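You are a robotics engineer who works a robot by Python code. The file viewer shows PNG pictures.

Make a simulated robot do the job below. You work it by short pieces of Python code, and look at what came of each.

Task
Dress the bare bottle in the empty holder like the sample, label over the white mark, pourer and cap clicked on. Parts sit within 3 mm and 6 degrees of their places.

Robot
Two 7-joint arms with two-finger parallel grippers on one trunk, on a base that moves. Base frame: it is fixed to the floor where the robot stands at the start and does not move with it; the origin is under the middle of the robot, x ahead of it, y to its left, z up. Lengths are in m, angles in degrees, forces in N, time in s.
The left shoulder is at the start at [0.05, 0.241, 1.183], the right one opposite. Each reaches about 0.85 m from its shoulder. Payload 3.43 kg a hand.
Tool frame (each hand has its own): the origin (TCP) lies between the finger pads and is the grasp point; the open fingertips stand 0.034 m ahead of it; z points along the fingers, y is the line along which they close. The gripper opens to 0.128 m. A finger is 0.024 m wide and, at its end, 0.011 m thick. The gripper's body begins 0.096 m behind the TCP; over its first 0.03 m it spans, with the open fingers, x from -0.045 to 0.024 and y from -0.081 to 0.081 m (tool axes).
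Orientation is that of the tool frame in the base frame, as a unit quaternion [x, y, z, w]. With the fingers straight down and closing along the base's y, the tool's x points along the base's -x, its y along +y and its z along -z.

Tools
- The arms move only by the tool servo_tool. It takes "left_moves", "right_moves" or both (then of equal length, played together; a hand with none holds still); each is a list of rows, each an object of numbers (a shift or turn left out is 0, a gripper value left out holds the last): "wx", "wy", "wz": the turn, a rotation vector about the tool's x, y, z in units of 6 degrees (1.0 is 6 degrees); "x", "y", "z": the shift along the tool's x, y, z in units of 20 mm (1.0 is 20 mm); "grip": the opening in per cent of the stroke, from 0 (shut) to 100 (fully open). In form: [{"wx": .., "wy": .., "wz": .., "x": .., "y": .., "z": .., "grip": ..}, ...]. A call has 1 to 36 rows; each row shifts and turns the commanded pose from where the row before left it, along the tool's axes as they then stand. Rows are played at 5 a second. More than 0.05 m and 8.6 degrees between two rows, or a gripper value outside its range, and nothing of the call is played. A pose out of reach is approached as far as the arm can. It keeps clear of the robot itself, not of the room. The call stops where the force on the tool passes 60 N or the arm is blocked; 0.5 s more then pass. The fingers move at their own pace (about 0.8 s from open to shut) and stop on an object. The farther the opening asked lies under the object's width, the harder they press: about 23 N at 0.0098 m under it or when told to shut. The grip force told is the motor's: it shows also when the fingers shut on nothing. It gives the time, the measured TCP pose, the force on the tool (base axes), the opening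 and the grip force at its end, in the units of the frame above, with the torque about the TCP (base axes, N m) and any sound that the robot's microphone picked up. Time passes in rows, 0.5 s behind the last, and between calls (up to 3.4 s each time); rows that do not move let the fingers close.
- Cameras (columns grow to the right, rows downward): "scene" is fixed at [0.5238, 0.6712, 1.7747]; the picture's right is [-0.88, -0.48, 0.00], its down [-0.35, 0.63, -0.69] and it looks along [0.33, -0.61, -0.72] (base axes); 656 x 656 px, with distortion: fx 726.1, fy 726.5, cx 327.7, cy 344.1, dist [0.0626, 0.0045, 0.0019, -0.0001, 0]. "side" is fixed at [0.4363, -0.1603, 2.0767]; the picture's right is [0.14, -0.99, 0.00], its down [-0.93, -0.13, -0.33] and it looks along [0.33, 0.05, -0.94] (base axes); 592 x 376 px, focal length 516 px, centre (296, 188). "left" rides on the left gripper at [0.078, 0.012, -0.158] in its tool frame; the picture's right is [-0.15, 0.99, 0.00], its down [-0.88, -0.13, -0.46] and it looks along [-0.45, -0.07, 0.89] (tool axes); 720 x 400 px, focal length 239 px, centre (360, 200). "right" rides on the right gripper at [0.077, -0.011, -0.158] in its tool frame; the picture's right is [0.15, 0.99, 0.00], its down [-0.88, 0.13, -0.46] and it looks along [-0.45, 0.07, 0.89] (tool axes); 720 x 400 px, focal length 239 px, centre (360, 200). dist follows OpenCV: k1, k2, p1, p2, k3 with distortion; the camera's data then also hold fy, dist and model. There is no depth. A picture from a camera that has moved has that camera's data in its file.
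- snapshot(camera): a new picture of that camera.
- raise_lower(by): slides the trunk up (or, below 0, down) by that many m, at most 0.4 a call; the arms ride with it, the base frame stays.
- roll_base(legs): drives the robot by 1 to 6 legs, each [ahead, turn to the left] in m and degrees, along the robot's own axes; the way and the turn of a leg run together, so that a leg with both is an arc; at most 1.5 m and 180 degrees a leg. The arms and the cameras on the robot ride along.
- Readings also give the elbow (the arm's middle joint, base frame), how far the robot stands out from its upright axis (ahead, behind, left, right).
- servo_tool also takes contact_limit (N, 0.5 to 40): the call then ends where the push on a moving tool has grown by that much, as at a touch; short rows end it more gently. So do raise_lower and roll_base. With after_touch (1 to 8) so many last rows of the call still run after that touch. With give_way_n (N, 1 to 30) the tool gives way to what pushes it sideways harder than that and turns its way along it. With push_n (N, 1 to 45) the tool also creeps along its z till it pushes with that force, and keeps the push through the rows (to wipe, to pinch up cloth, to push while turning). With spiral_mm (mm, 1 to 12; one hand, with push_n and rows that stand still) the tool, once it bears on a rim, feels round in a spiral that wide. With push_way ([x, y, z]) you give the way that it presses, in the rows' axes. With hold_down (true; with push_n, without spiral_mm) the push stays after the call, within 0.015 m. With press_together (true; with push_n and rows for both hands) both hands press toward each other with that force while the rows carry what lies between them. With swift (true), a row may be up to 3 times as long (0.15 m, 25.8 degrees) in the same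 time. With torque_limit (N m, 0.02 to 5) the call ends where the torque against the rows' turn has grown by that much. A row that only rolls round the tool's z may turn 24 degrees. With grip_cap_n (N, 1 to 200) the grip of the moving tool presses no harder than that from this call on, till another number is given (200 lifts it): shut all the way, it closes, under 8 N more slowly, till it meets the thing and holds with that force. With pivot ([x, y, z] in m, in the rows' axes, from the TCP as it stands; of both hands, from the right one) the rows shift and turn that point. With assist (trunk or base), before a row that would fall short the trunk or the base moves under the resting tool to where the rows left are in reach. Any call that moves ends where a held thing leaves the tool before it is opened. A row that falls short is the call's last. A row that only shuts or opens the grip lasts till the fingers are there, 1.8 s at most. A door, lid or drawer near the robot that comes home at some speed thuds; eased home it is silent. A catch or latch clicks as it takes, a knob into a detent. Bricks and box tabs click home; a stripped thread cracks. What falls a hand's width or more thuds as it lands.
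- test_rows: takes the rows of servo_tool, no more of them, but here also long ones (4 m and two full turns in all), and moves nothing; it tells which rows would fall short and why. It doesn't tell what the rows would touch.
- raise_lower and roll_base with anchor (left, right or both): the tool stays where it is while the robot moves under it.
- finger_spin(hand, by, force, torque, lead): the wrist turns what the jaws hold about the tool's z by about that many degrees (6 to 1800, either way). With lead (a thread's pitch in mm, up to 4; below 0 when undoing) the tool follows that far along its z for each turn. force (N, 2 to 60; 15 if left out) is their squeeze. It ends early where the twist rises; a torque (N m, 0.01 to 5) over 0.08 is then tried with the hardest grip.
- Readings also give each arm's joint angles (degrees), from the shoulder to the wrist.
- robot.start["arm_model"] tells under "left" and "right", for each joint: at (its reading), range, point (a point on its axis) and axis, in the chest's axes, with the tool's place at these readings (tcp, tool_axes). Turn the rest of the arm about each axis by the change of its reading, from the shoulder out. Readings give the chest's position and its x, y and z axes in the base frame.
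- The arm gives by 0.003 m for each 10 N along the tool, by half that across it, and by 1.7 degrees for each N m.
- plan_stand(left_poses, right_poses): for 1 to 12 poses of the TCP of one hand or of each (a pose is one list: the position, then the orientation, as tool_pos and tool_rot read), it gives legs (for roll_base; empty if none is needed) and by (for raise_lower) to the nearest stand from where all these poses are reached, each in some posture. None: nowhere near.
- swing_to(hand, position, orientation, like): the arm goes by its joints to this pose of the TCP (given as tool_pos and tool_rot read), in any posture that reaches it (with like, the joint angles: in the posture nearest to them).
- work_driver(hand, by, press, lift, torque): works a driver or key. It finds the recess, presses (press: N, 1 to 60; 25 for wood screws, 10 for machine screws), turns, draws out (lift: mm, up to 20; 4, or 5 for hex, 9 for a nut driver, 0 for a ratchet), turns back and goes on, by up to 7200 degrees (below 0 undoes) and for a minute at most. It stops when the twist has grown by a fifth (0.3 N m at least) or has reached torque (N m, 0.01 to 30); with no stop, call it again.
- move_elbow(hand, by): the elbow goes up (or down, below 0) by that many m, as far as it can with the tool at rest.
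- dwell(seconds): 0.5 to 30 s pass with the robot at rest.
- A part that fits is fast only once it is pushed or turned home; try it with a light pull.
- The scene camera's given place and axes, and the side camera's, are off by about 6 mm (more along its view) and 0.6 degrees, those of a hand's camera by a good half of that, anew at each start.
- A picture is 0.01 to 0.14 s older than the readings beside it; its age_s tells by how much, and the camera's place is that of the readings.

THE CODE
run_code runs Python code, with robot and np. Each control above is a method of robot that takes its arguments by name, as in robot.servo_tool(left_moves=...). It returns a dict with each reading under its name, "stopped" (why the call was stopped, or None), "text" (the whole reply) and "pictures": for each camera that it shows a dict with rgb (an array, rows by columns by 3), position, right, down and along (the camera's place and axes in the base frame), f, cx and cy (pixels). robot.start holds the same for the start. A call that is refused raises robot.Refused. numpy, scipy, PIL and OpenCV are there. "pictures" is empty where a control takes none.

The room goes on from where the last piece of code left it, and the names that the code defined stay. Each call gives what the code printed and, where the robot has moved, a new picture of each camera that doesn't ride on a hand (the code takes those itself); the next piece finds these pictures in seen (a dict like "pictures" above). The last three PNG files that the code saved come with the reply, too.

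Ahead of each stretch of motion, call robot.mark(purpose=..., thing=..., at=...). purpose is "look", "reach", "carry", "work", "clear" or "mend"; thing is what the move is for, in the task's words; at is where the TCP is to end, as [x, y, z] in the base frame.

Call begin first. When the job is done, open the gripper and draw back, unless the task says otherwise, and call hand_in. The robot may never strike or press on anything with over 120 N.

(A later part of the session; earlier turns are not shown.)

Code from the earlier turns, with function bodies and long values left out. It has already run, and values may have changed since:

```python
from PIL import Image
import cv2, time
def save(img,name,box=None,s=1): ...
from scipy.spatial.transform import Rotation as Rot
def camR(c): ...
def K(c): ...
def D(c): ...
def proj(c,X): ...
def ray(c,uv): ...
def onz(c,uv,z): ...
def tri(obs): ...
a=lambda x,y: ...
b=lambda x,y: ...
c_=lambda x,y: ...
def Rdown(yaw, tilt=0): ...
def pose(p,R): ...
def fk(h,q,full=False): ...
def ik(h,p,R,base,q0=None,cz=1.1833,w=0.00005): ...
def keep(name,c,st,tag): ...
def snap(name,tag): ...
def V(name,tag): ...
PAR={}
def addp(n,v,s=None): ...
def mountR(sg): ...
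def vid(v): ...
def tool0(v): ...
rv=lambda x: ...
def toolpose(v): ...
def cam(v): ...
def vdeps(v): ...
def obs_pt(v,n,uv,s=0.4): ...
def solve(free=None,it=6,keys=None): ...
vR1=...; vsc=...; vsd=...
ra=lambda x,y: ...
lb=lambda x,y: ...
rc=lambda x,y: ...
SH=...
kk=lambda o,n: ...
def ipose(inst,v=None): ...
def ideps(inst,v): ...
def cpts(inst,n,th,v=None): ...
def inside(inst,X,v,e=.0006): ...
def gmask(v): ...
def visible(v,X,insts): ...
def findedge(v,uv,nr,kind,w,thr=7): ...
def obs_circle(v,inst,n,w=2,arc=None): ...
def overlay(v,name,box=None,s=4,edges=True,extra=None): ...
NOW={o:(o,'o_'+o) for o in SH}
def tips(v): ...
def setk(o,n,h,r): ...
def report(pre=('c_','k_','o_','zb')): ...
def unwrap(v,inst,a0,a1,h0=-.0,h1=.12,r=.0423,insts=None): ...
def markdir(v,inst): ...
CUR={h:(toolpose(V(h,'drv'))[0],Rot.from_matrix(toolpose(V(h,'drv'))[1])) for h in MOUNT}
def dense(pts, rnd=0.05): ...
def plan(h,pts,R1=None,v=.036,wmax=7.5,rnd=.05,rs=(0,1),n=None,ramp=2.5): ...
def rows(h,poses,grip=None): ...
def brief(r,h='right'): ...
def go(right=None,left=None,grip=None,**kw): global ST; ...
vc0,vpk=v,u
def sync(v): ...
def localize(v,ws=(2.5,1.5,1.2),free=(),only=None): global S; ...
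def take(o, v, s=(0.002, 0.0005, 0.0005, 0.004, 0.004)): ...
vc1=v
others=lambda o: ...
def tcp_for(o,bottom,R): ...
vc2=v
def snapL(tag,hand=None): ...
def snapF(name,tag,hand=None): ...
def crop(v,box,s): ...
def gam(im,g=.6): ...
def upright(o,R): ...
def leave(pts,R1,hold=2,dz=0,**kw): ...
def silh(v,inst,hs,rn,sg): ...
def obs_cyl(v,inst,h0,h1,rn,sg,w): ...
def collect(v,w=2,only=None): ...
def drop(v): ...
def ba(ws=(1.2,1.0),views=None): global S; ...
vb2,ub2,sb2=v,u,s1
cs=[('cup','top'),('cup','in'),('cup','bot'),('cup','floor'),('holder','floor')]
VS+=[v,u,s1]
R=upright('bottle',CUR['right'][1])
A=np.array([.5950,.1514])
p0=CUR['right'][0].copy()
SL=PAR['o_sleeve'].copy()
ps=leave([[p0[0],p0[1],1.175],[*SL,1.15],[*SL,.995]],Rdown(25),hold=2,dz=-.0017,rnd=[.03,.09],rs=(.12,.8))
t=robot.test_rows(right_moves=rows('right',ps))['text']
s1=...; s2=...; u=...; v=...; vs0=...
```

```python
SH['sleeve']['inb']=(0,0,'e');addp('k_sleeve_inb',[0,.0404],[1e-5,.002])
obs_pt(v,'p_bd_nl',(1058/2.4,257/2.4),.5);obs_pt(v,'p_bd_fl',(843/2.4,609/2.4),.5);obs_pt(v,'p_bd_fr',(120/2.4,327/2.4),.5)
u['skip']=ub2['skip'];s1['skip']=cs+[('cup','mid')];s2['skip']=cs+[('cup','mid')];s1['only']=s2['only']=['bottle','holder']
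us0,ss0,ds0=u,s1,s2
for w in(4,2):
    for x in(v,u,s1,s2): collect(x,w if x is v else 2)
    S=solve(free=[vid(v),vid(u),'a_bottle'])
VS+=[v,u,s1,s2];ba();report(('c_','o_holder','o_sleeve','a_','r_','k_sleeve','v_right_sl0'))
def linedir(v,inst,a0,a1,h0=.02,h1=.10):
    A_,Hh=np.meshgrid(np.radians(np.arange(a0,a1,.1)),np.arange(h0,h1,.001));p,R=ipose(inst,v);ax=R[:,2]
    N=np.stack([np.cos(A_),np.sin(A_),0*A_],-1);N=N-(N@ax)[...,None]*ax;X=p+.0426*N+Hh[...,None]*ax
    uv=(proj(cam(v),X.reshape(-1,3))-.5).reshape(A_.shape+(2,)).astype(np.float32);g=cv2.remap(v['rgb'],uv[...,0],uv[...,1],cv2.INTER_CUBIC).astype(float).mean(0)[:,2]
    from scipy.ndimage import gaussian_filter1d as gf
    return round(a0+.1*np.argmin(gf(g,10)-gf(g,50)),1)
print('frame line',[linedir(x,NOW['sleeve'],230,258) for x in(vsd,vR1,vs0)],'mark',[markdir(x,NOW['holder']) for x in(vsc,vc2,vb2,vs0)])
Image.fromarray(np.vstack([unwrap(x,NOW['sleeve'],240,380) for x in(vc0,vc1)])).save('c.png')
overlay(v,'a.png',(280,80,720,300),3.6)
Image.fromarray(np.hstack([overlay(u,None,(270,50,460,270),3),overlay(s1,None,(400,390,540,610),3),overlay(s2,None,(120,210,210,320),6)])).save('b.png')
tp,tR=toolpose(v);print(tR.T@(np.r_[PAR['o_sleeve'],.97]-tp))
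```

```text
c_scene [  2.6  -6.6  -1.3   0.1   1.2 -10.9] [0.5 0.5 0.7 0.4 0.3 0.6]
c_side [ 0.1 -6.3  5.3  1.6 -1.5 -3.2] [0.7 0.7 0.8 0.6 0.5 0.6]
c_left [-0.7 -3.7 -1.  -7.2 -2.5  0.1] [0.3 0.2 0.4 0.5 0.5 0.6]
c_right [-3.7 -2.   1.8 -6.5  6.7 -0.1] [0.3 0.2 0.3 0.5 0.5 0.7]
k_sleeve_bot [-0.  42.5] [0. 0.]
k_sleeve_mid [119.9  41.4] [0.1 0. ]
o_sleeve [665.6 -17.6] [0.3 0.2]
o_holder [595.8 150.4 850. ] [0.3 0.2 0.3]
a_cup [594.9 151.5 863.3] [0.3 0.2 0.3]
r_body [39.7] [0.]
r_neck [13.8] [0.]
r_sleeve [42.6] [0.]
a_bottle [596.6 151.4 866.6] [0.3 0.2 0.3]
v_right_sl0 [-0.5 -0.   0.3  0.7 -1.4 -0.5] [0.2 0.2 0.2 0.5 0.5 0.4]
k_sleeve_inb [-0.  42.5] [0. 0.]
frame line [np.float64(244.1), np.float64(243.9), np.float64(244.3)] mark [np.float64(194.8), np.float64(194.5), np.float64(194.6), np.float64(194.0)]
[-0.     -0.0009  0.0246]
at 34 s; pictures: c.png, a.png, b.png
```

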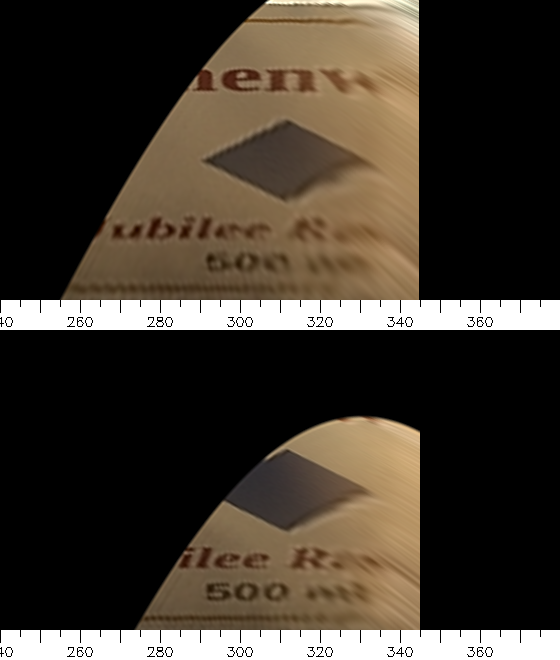

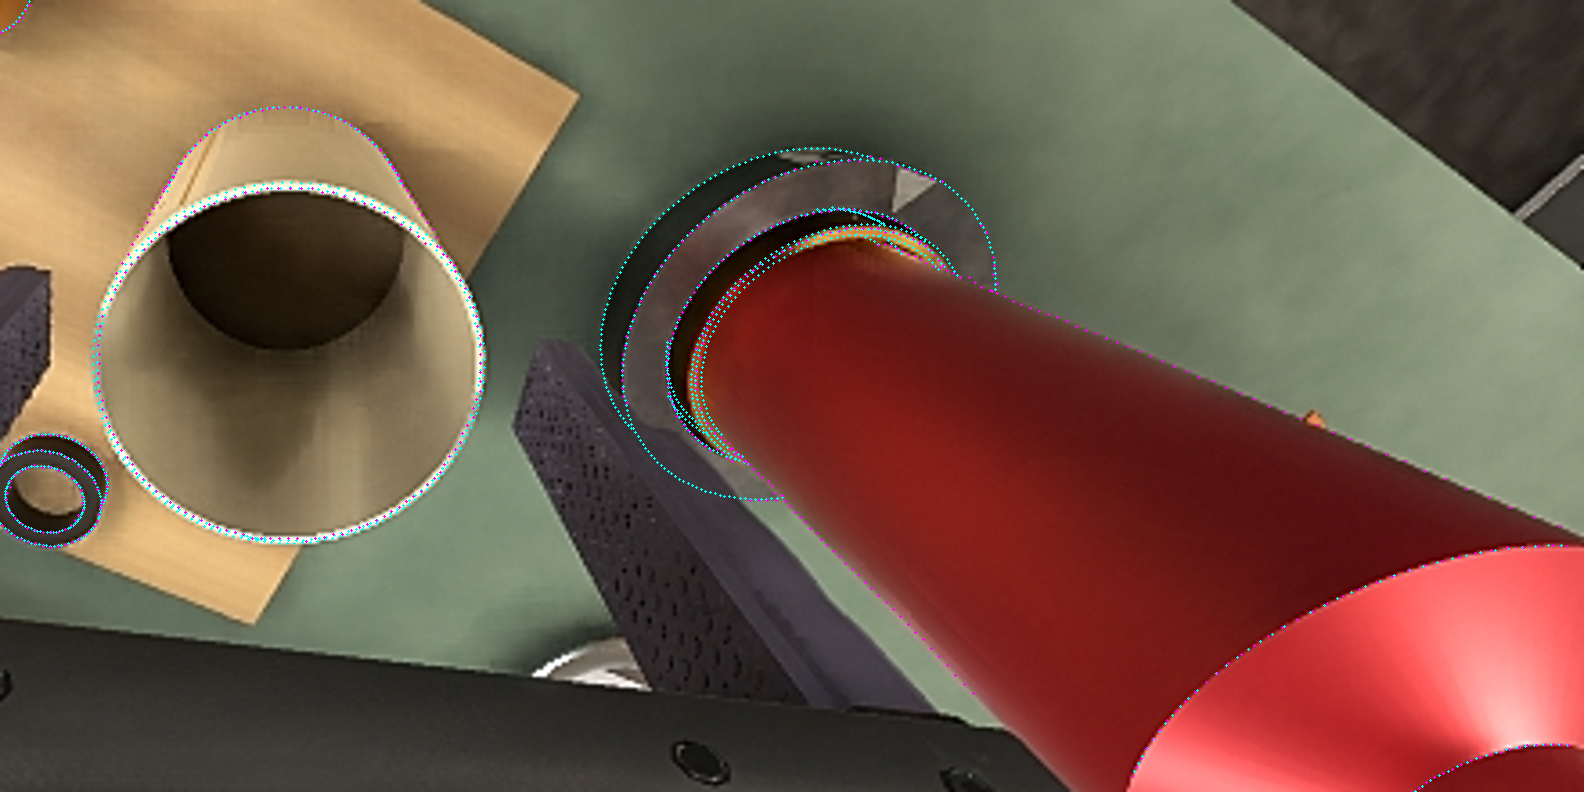

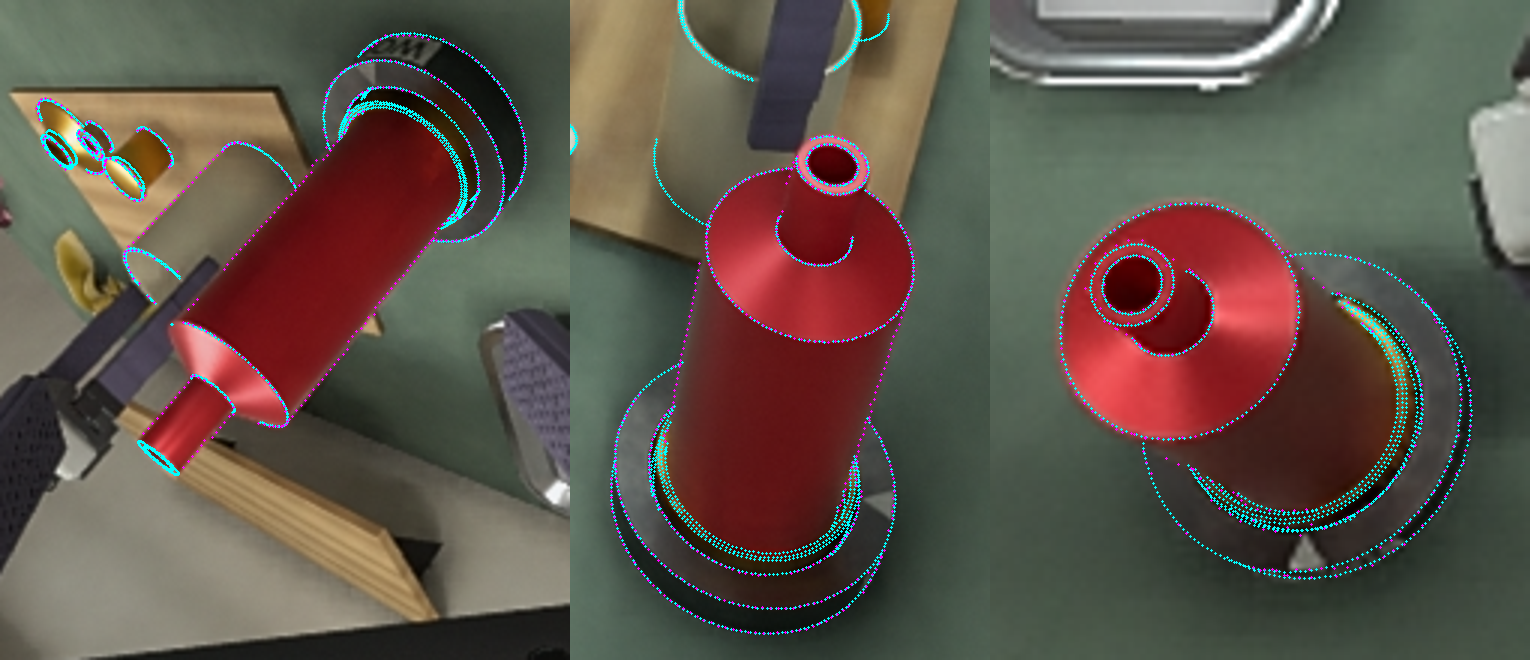

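```python
_inside=inside
def inside(inst,X,v,e=.0006):
    if inst[0]!='sleeve': return _inside(inst,X,v,e)
    p,R=ipose(inst,v);Y=(X-p)@R;r=np.hypot(Y[...,0],Y[...,1]);z=Y[...,2];return (z>e)&(z<.12-e)&(r<.0421)&(r>.0409)
addp('k_sleeve_inb',[0,.0404],[1e-5,.002])
addp('b_cup',PAR['a_cup']+[.001,0,0],.002);NOW['cup']=('cup','b_cup')
for x in(vs0,us0,ss0,ds0): x['insts']=list(NOW.values())
ba((1.2,));report(('o_sleeve','a_','b_','k_sleeve'))
sync(vs0);SL=PAR['o_sleeve'].copy()
go([(np.r_[SL,.994],Rdown(25))]*2,grip={1:0},grip_cap_n=12)
v=snap('right','sl1');v['insts']=list(NOW.values());v['skip']=vb2['skip'];localize(v,only=others('sleeve'));vs1=v
take('sleeve',v);localize(v,(1.5,1.2),['t_sleeve']);print(linedir(v,NOW['sleeve'],230,258));overlay(v,'a.png',(280,80,720,300),3.6)
sync(v);p0=CUR['right'][0];R=upright('sleeve',Rot.from_euler('z',-117.1,degrees=True)*CUR['right'][1]);A=PAR['a_bottle'][:2].copy();tgt=tcp_for('sleeve',[*A,1.057],R)
ps=plan('right',[[p0[0],p0[1],1.10],[p0[0]-.012,p0[1]+.03,1.272],[*tgt[:2],1.272],tgt],R,rnd=[.05,.06,.025],rs=(.04,.85))
print([(round(np.linalg.norm(p[:2]-A),3),round(p[2]-.135,3)) for p,_ in ps])
print(robot.test_rows(right_moves=rows('right',ps))['text'])
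for s_ in(-1,1): q=CUR['left'][0]+CUR['left'][1].apply([0,s_*.07,.034]);print(q,np.linalg.norm(q[:2]-A))
```

```text
k_sleeve_bot [-0.  42.5] [0. 0.]
k_sleeve_mid [119.8  41.4] [0.1 0. ]
o_sleeve [665.6 -17.6] [0.3 0.2]
a_cup [595.  151.6 863.4] [0.3 0.2 0.3]
a_bottle [596.6 151.5 866.5] [0.3 0.2 0.3]
k_sleeve_inb [-0.  40.5] [0.  0.1]
b_cup [596.  148.2 867.1] [0.3 0.6 0.9]
t 36.4 pos [0.6667, -0.0165, 0.9951] err mm [1.1 1.1 1.1] rot err [-0.36  0.04  0.29] F [0.2, 0.1, -0.7] T [0.01, -0.01, 0.0] w 0.0842 gf 11.6 q [107.6, 42.9, -104.4, 101.8, -77.9, 85.6, -130.4]
    ["right joints allow a turn about the tool's z of: [310.0, -40.0]", 'chest position: [0.1671, 0.0282, 1.1831]', 'stops so far: 1']
tool [ 0.666  -0.0169  0.9943] -cur [0.4 0.7 0.3] [-0.34  0.04  0.36] sd [0.  0.1 0.  0.4 0.3 0.2] corr [-0.5 -1.  -0.5  1.5 -1.7 -0. ]
where it stood, in the tool [  0.2   0.2 135.2]
tool [ 0.666  -0.0169  0.9943] -cur [0.4 0.7 0.3] [-0.34  0.04  0.36] sd [0.  0.1 0.  0.4 0.3 0.2] corr [-0.5 -1.  -0.5  1.5 -1.7 -0. ]
t_sleeve [  0.1   0.7 135.5  -5.   -1.2] [0.1 0.1 0.1 0.8 0.7]
244.3
[(np.float64(0.182), np.float64(0.874)), (np.float64(0.182), np.float64(0.902)), (np.float64(0.182), np.float64(0.935)), (np.float64(0.18), np.float64(0.961)), (np.float64(0.178), np.float64(0.985)), (np.float64(0.174), np.float64(1.007)), (np.float64(0.17), np.float64(1.027)), (np.float64(0.167), np.float64(1.047)), (np.float64(0.163), np.float64(1.067)), (np.float64(0.159), np.float64(1.087)), (np.float64(0.151), np.float64(1.105)), (np.float64(0.139), np.float64(1.121)), (np.float64(0.12), np.float64(1.132)), (np.float64(0.098), np.float64(1.137)), (np.float64(0.073), np.float64(1.137)), (np.float64(0.044), np.float64(1.137)), (np.float64(0.01), np.float64(1.133)), (np.float64(0.0), np.float64(1.101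)), (np.float64(0.0), np.float64(1.072)), (np.float64(0.0), np.float64(1.058))]
every row is in reach
[0.4641 0.2286 1.143 ] 0.15330597964020806
[0.4935 0.327  1.048 ] 0.2036016532409111
at 36 s; pictures: scene, side, a.png
```

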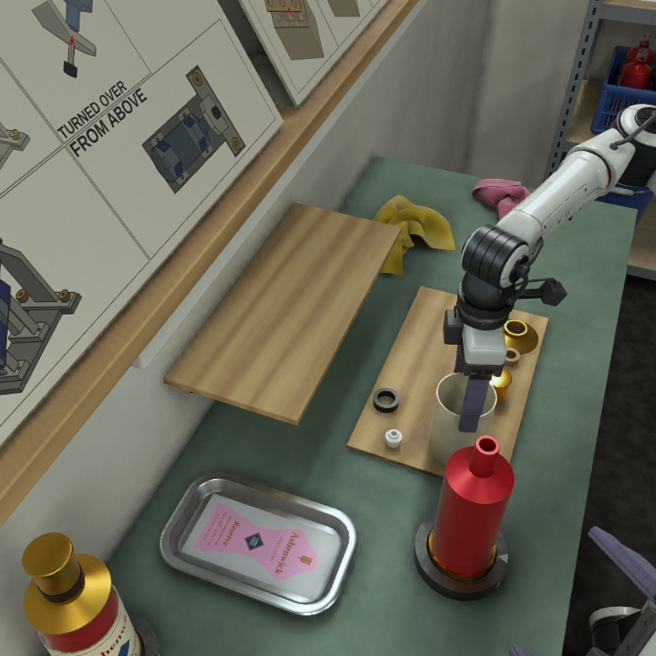

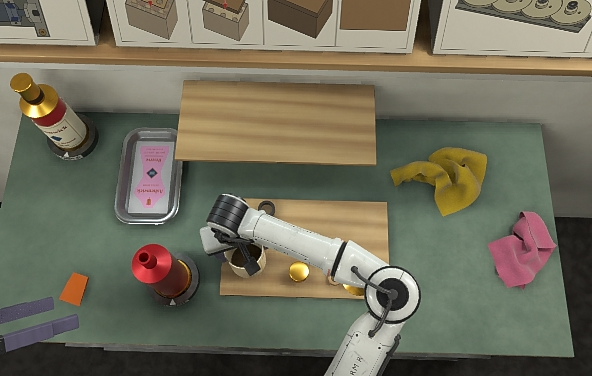

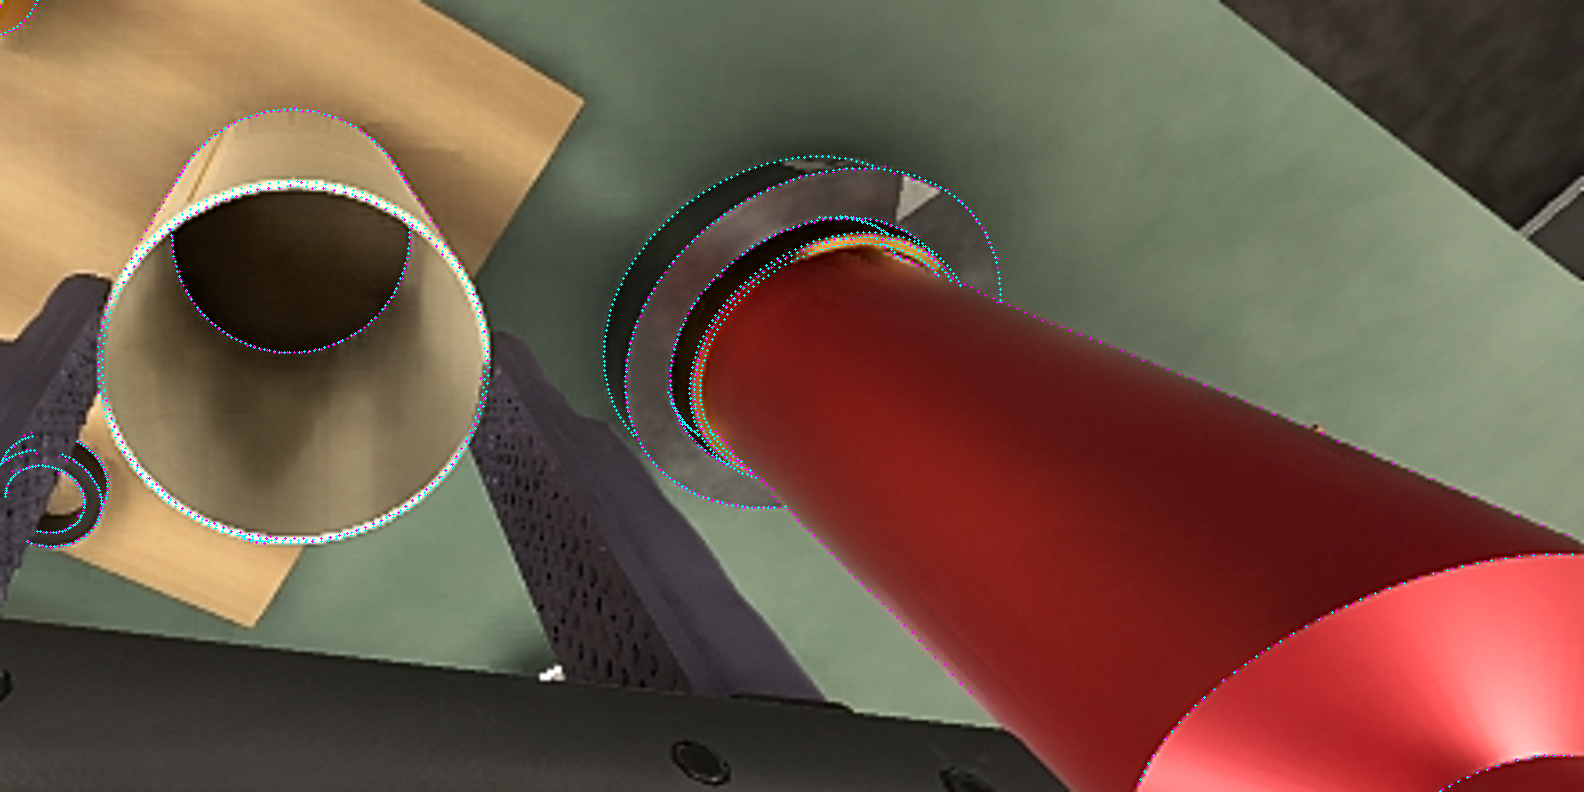

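```python
addp('b_cup',[.596,.1513,.8633],.0003)
for x in(vs0,vs1): x['skip']=x['skip']+[('cup','mid')]
SKR=vs0['skip'];drop(vs0);collect(vs0,1.2);drop(vs1)
robot.mark(purpose='carry',thing='label sleeve',at=[*map(float,tgt[:2]),1.020])
go(ps)
addp('t_sleeve2',PAR['t_sleeve'],[.005,.002,.002,.01,.02]);NOW['sleeve']=('sleeve','t_sleeve2')
def snapL(tag,hand=None):
    u=snap('left',tag);p,R=toolpose(us0);u['t0']=(p.copy(),R.copy());addp(vid(u),np.zeros(6),[.0007]*3+[.001]*3);u['insts']=list(NOW.values());u['skip']=list(ub2['skip'])
    if hand is not None: u['hand']=hand
    return u
v=snap('right','sl2');v['insts']=list(NOW.values());v['skip']=SKR;u=snapL('sl2',v);s1=snapF('scene','sl2',v);s1['skip']=SKR+[('sleeve','mid'),('sleeve','inb'),('bottle','top'),('bottle','in'),('bottle','r_neck')];s1['only']=['bottle','sleeve']
for w in(2.5,1.5,1.2):
    for x in(v,u,s1): collect(x,w)
    S=solve(free=[vid(v),vid(u),'t_sleeve2'])
print(ipose(NOW['sleeve'],v),PAR['a_bottle'],PAR['t_sleeve2'],PAR[vid(u)],PAR[vid(v)])
overlay(v,'a.png',(240,60,480,250),5)
Image.fromarray(np.hstack([overlay(u,None,(230,50,460,300),3.5),overlay(s1,None,(400,360,560,610),3.5)])).save('b.png')
Image.fromarray(np.vstack([unwrap(x,NOW['sleeve'],80,260) for x in(u,s1)])).save('c.png')
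```

```text
t 40.8 pos [0.5976, 0.1495, 1.1916] err mm [ 1.  -1.7 -0.9] rot err [ 0.25  0.03 -0.04] F [0.2, -0.3, -0.3] T [-0.01, 0.04, 0.02] w 0.0842 gf 11.0 q [135.7, 7.4, -112.1, 72.3, -42.8, 92.4, -13.2]
    ["right joints allow a turn about the tool's z of: [200.0, -170.0]", 'chest position: [0.1672, 0.0281, 1.183]', 'stops so far: 1']
(array([0.5973, 0.151 , 1.0566]), array([[-0.0321,  0.9995, -0.0003],
       [-0.9995, -0.0321, -0.0057],
       [-0.0057,  0.0002,  1.    ]])) [0.5966 0.1515 0.8665] [ 0.0002  0.0006  0.1349 -0.0065  0.0001] [ 0.0002 -0.0002 -0.0001  0.0006 -0.0003 -0.    ] [ 0.0007  0.0001 -0.0003 -0.0001  0.002  -0.0009]
at 41 s; pictures: scene, side, a.png, b.png, c.png
```

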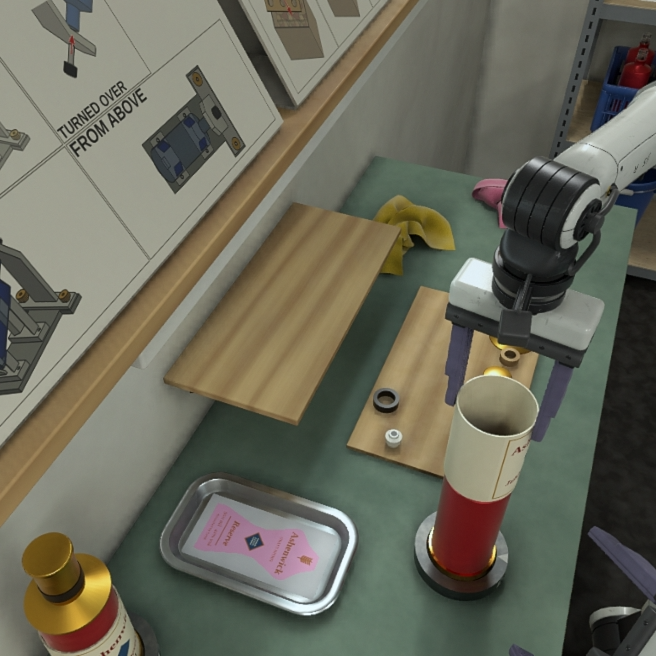

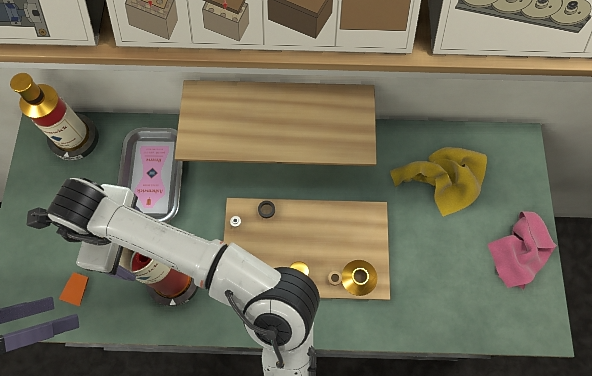

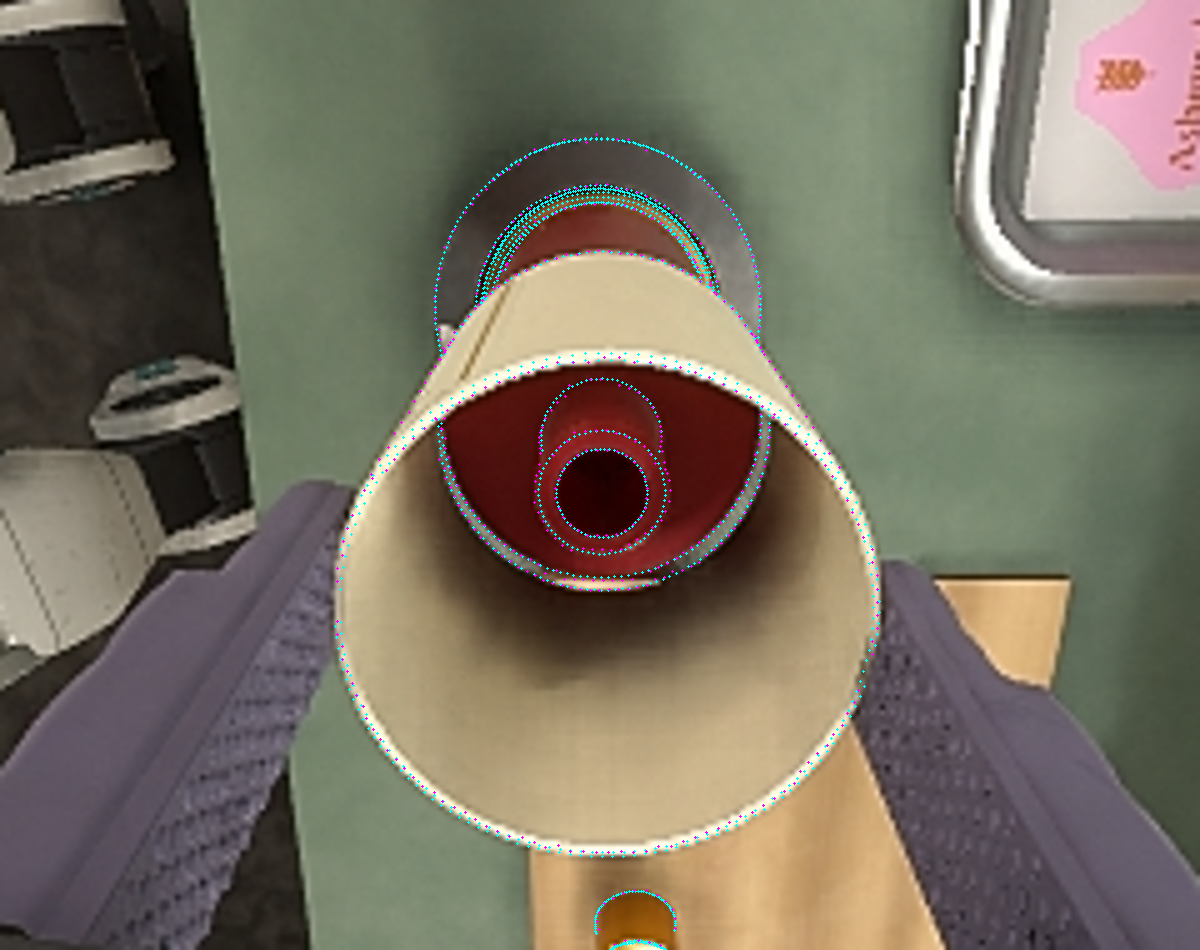

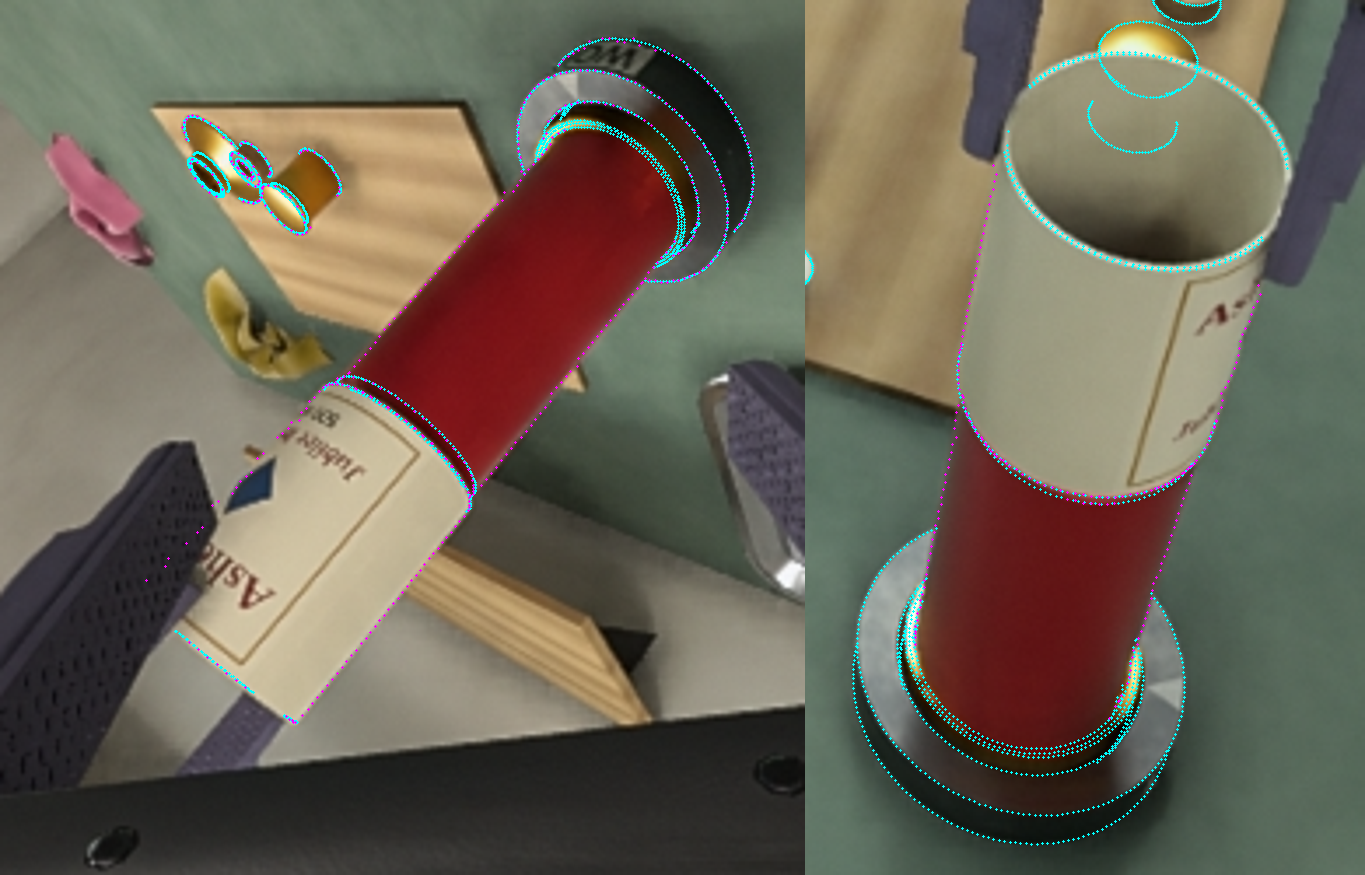

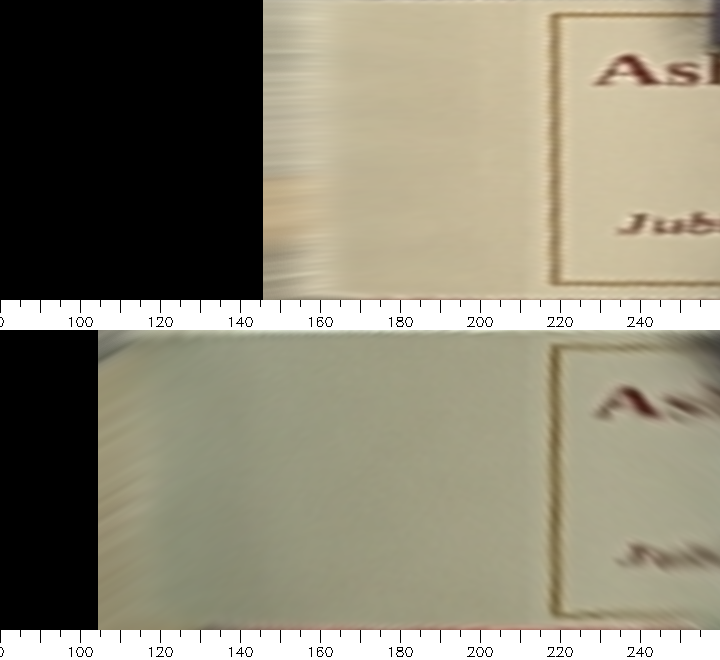

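```python
vs2=v
for x in(v,u,s1): drop(x)
sync(v);R=upright('sleeve',CUR['right'][1]);A=PAR['a_bottle'][:2].copy()
zs=[1.0545,1.052,1.05,1.048,1.045,1.04,1.03,1.01,.99,.97,.95,.93,.91,.897,.892,.889,.887,.8855,.8842,.883]
go([(tcp_for('sleeve',[*A,z],R),R) for z in zs],contact_limit=4)
v=snap('right','sl3');v['insts']=list(NOW.values());v['skip']=SKR;localize(v,only=others('sleeve'));print(ipose(NOW['sleeve'],v)[0])
u=snapL('sl3',v);s1=snapF('scene','sl3',v)
overlay(v,'a.png',(240,60,480,290),4)
Image.fromarray(np.hstack([overlay(u,None,(230,50,460,300),3.5),overlay(s1,None,(400,360,560,610),3.5)])).save('b.png')
```

```text
t 49.2 pos [0.5962, 0.1521, 1.0185] err mm [-0.6  0.8  0.6] rot err [-0.01 -0.38 -0.02] F [-0.5, -0.6, 0.1] T [-0.01, 0.0, 0.0] w 0.0842 gf 11.9 q [124.5, 8.1, -121.0, 89.5, -53.0, 69.6, -5.1]
    ["right joints allow a turn about the tool's z of: [200.0, -170.0]", 'chest position: [0.1671, 0.0282, 1.183]', 'stops so far: 1']
tool [0.5966 0.1517 1.0198] -cur [-0.2  0.4  1.9] [ 0.03 -0.19 -0.01] sd [0.  0.  0.1 0.4 0.4 1.1] corr [ 0.7 -0.9  0.6  2.2  3.2 -0. ]
[0.5968 0.152  0.8849]
at 49 s; pictures: scene, side, a.png, b.png
```

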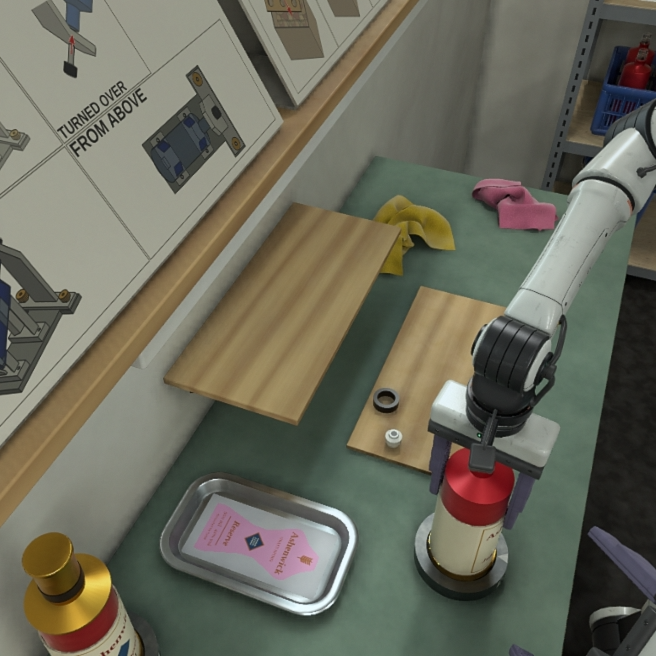

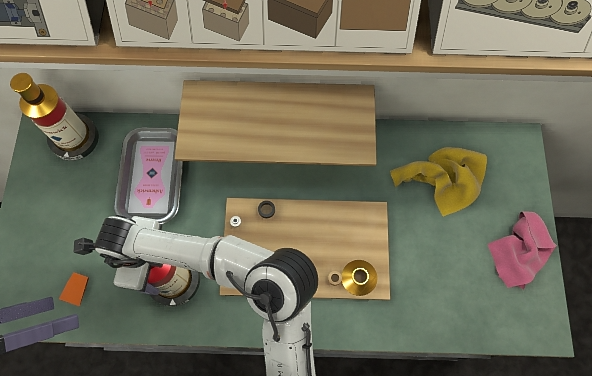

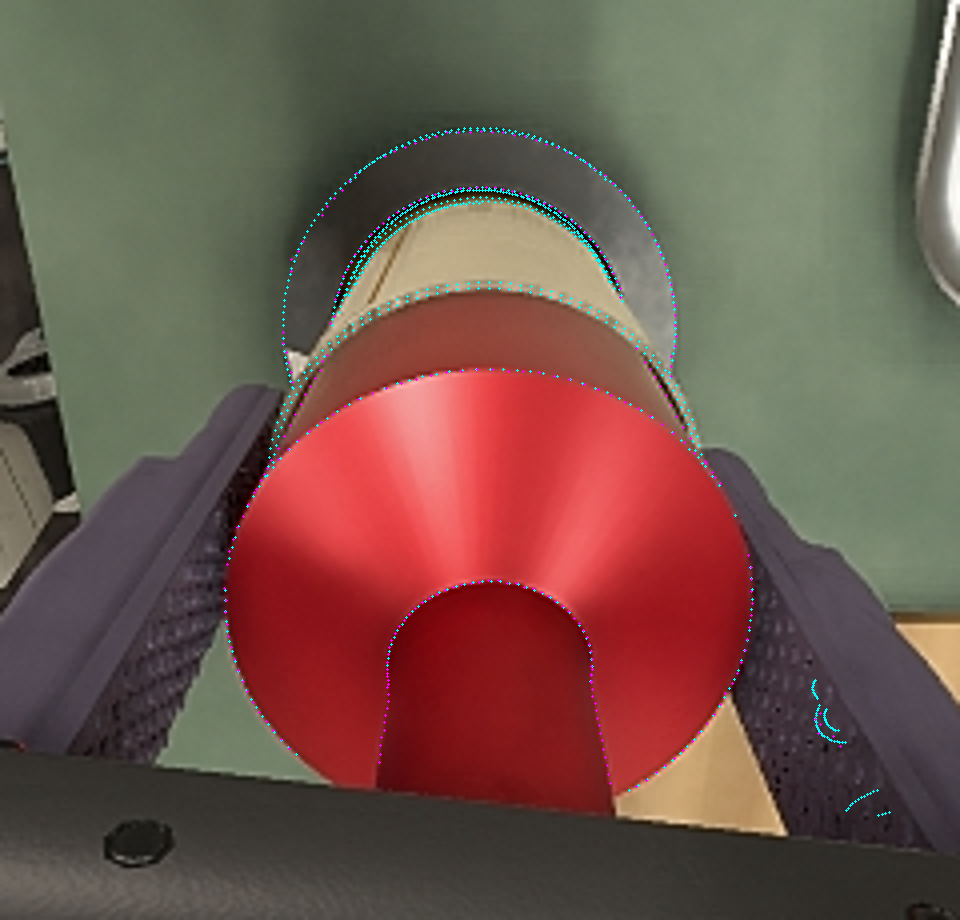

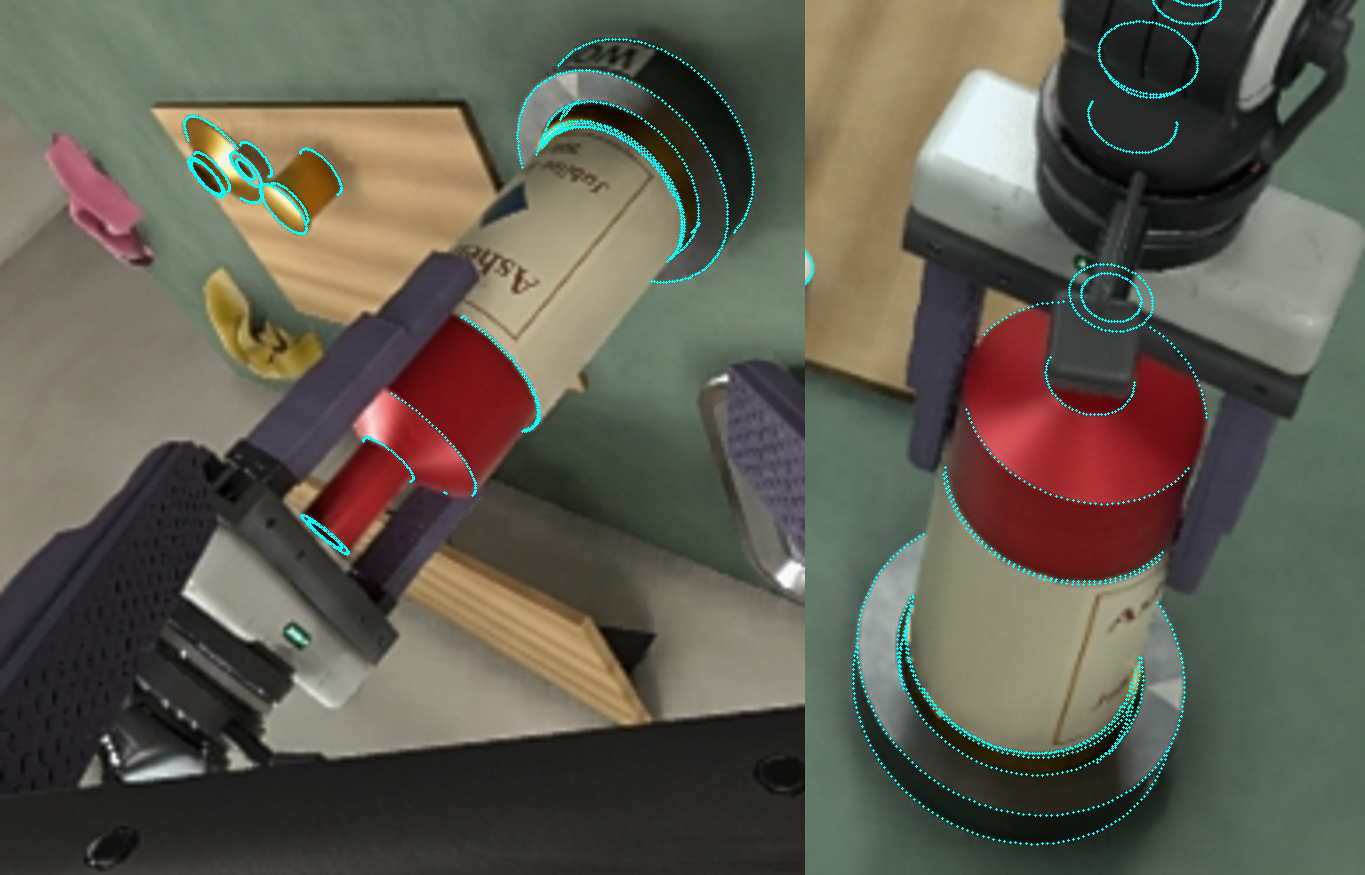

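```python
drop(v);sync(v);p0=CUR['right'][0].copy();C=PAR['o_cone'].copy()
ps=leave([[p0[0],p0[1],1.085],[*C,1.02],[*C,.914]],Rdown(-55),hold=1,dz=0,rnd=[.04,.08],rs=(.25,.85))
print([((p[:2]-A).round(3).tolist(),round(p[2]-.034,3)) for p,_ in ps])
t=robot.test_rows(right_moves=rows('right',ps))['text'];print(t)
if 'fall short' not in t:
    robot.mark(purpose='clear',thing='label sleeve',at=[*map(float,ps[0][0])])
    go(ps[:1],grip={0:.112})
    robot.mark(purpose='reach',thing='gold shoulder',at=[*map(float,C),.909])
    go(ps[1:],grip={7:.060})
    addp('a_sleeve',[*A,.8845],.002);NOW['sleeve']=('sleeve','a_sleeve')
    v=snap('right','co0');v['insts']=list(NOW.values());v['skip']=SKR;localize(v,only=['cone','cork','cap','ring','pourer']);vo0=v
    u=snapL('co0');s1=snapF('scene','co0');s2=snapF('side','co0')
    print('frame line',linedir(u,NOW['sleeve'],115,135,.03,.07),linedir(s1,NOW['sleeve'],115,135,.03,.07),linedir(s2,NOW['sleeve'],253,275,.03,.07))
    overlay(v,'a.png',(240,0,560,250),4);save(v['rgb'],'b.png',(290,90,430,230),7)
    Image.fromarray(np.vstack([unwrap(x,NOW['sleeve'],100,280) for x in(u,s2)])).save('c.png')
```

```text
[([0.0, 0.0], np.float64(0.986)), ([0.0, 0.0], np.float64(1.0)), ([0.0, -0.002], np.float64(1.028)), ([0.004, -0.029], np.float64(1.046)), ([0.009, -0.063], np.float64(1.042)), ([0.014, -0.097], np.float64(1.036)), ([0.019, -0.132], np.float64(1.031)), ([0.024, -0.166], np.float64(1.026)), ([0.029, -0.2], np.float64(1.021)), ([0.035, -0.235], np.float64(1.016)), ([0.04, -0.269], np.float64(1.011)), ([0.045, -0.303], np.float64(1.006)), ([0.05, -0.337], np.float64(1.001)), ([0.055, -0.372], np.float64(0.995)), ([0.059, -0.403], np.float64(0.981)), ([0.063, -0.426], np.float64(0.955)), ([0.064, -0.436], np.float64(0.922)), ([0.064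, -0.437], np.float64(0.894)), ([0.064, -0.437], np.float64(0.88))]
every row is in reach
t 50.0 pos [0.5961, 0.1521, 1.0185] err mm [-0.5  0.4 -1.3] rot err [-0.03 -0.18 -0.01] F [-0.1, 0.2, 0.2] T [0.04, -0.03, 0.0] w 0.112 gf 0.0 q [124.5, 8.2, -121.0, 89.6, -53.1, 69.5, -5.1]
    ['left_mean force: [-0.07, -0.01, 0.18]', 'right_mean force: [0.06, -0.12, 0.37]', "right joints allow a turn about the tool's z of: [200.0, -170.0]", 'chest position: [0.1671, 0.0282, 1.183]', 'stops so far: 1']
t 54.3 pos [0.6606, -0.2864, 0.9128] err mm [-0.2 -1.1 -1.2] rot err [-0.26 -0.25 -0.28] F [-0.4, -0.4, -0.5] T [0.01, 0.02, 0.0] w 0.0622 gf 0.1 q [122.6, 86.1, -130.2, 109.8, -90.9, 82.1, -83.4]
    ["right joints allow a turn about the tool's z of: [250.0, -80.0]", 'chest position: [0.1673, 0.029, 1.1828]', 'stops so far: 1']
tool [ 0.6588 -0.2855  0.9128] -cur [-2.  -0.2 -1.2] [-0.13 -0.37 -0.3 ] sd [0.1 0.  0.1 0.6 0.8 0.3] corr [-0.7 -0.1 -0.4  0.3 -2.  -0.8]
frame line 126.6 126.6 261.1
at 54 s; pictures: scene, side, a.png, b.png, c.png
```

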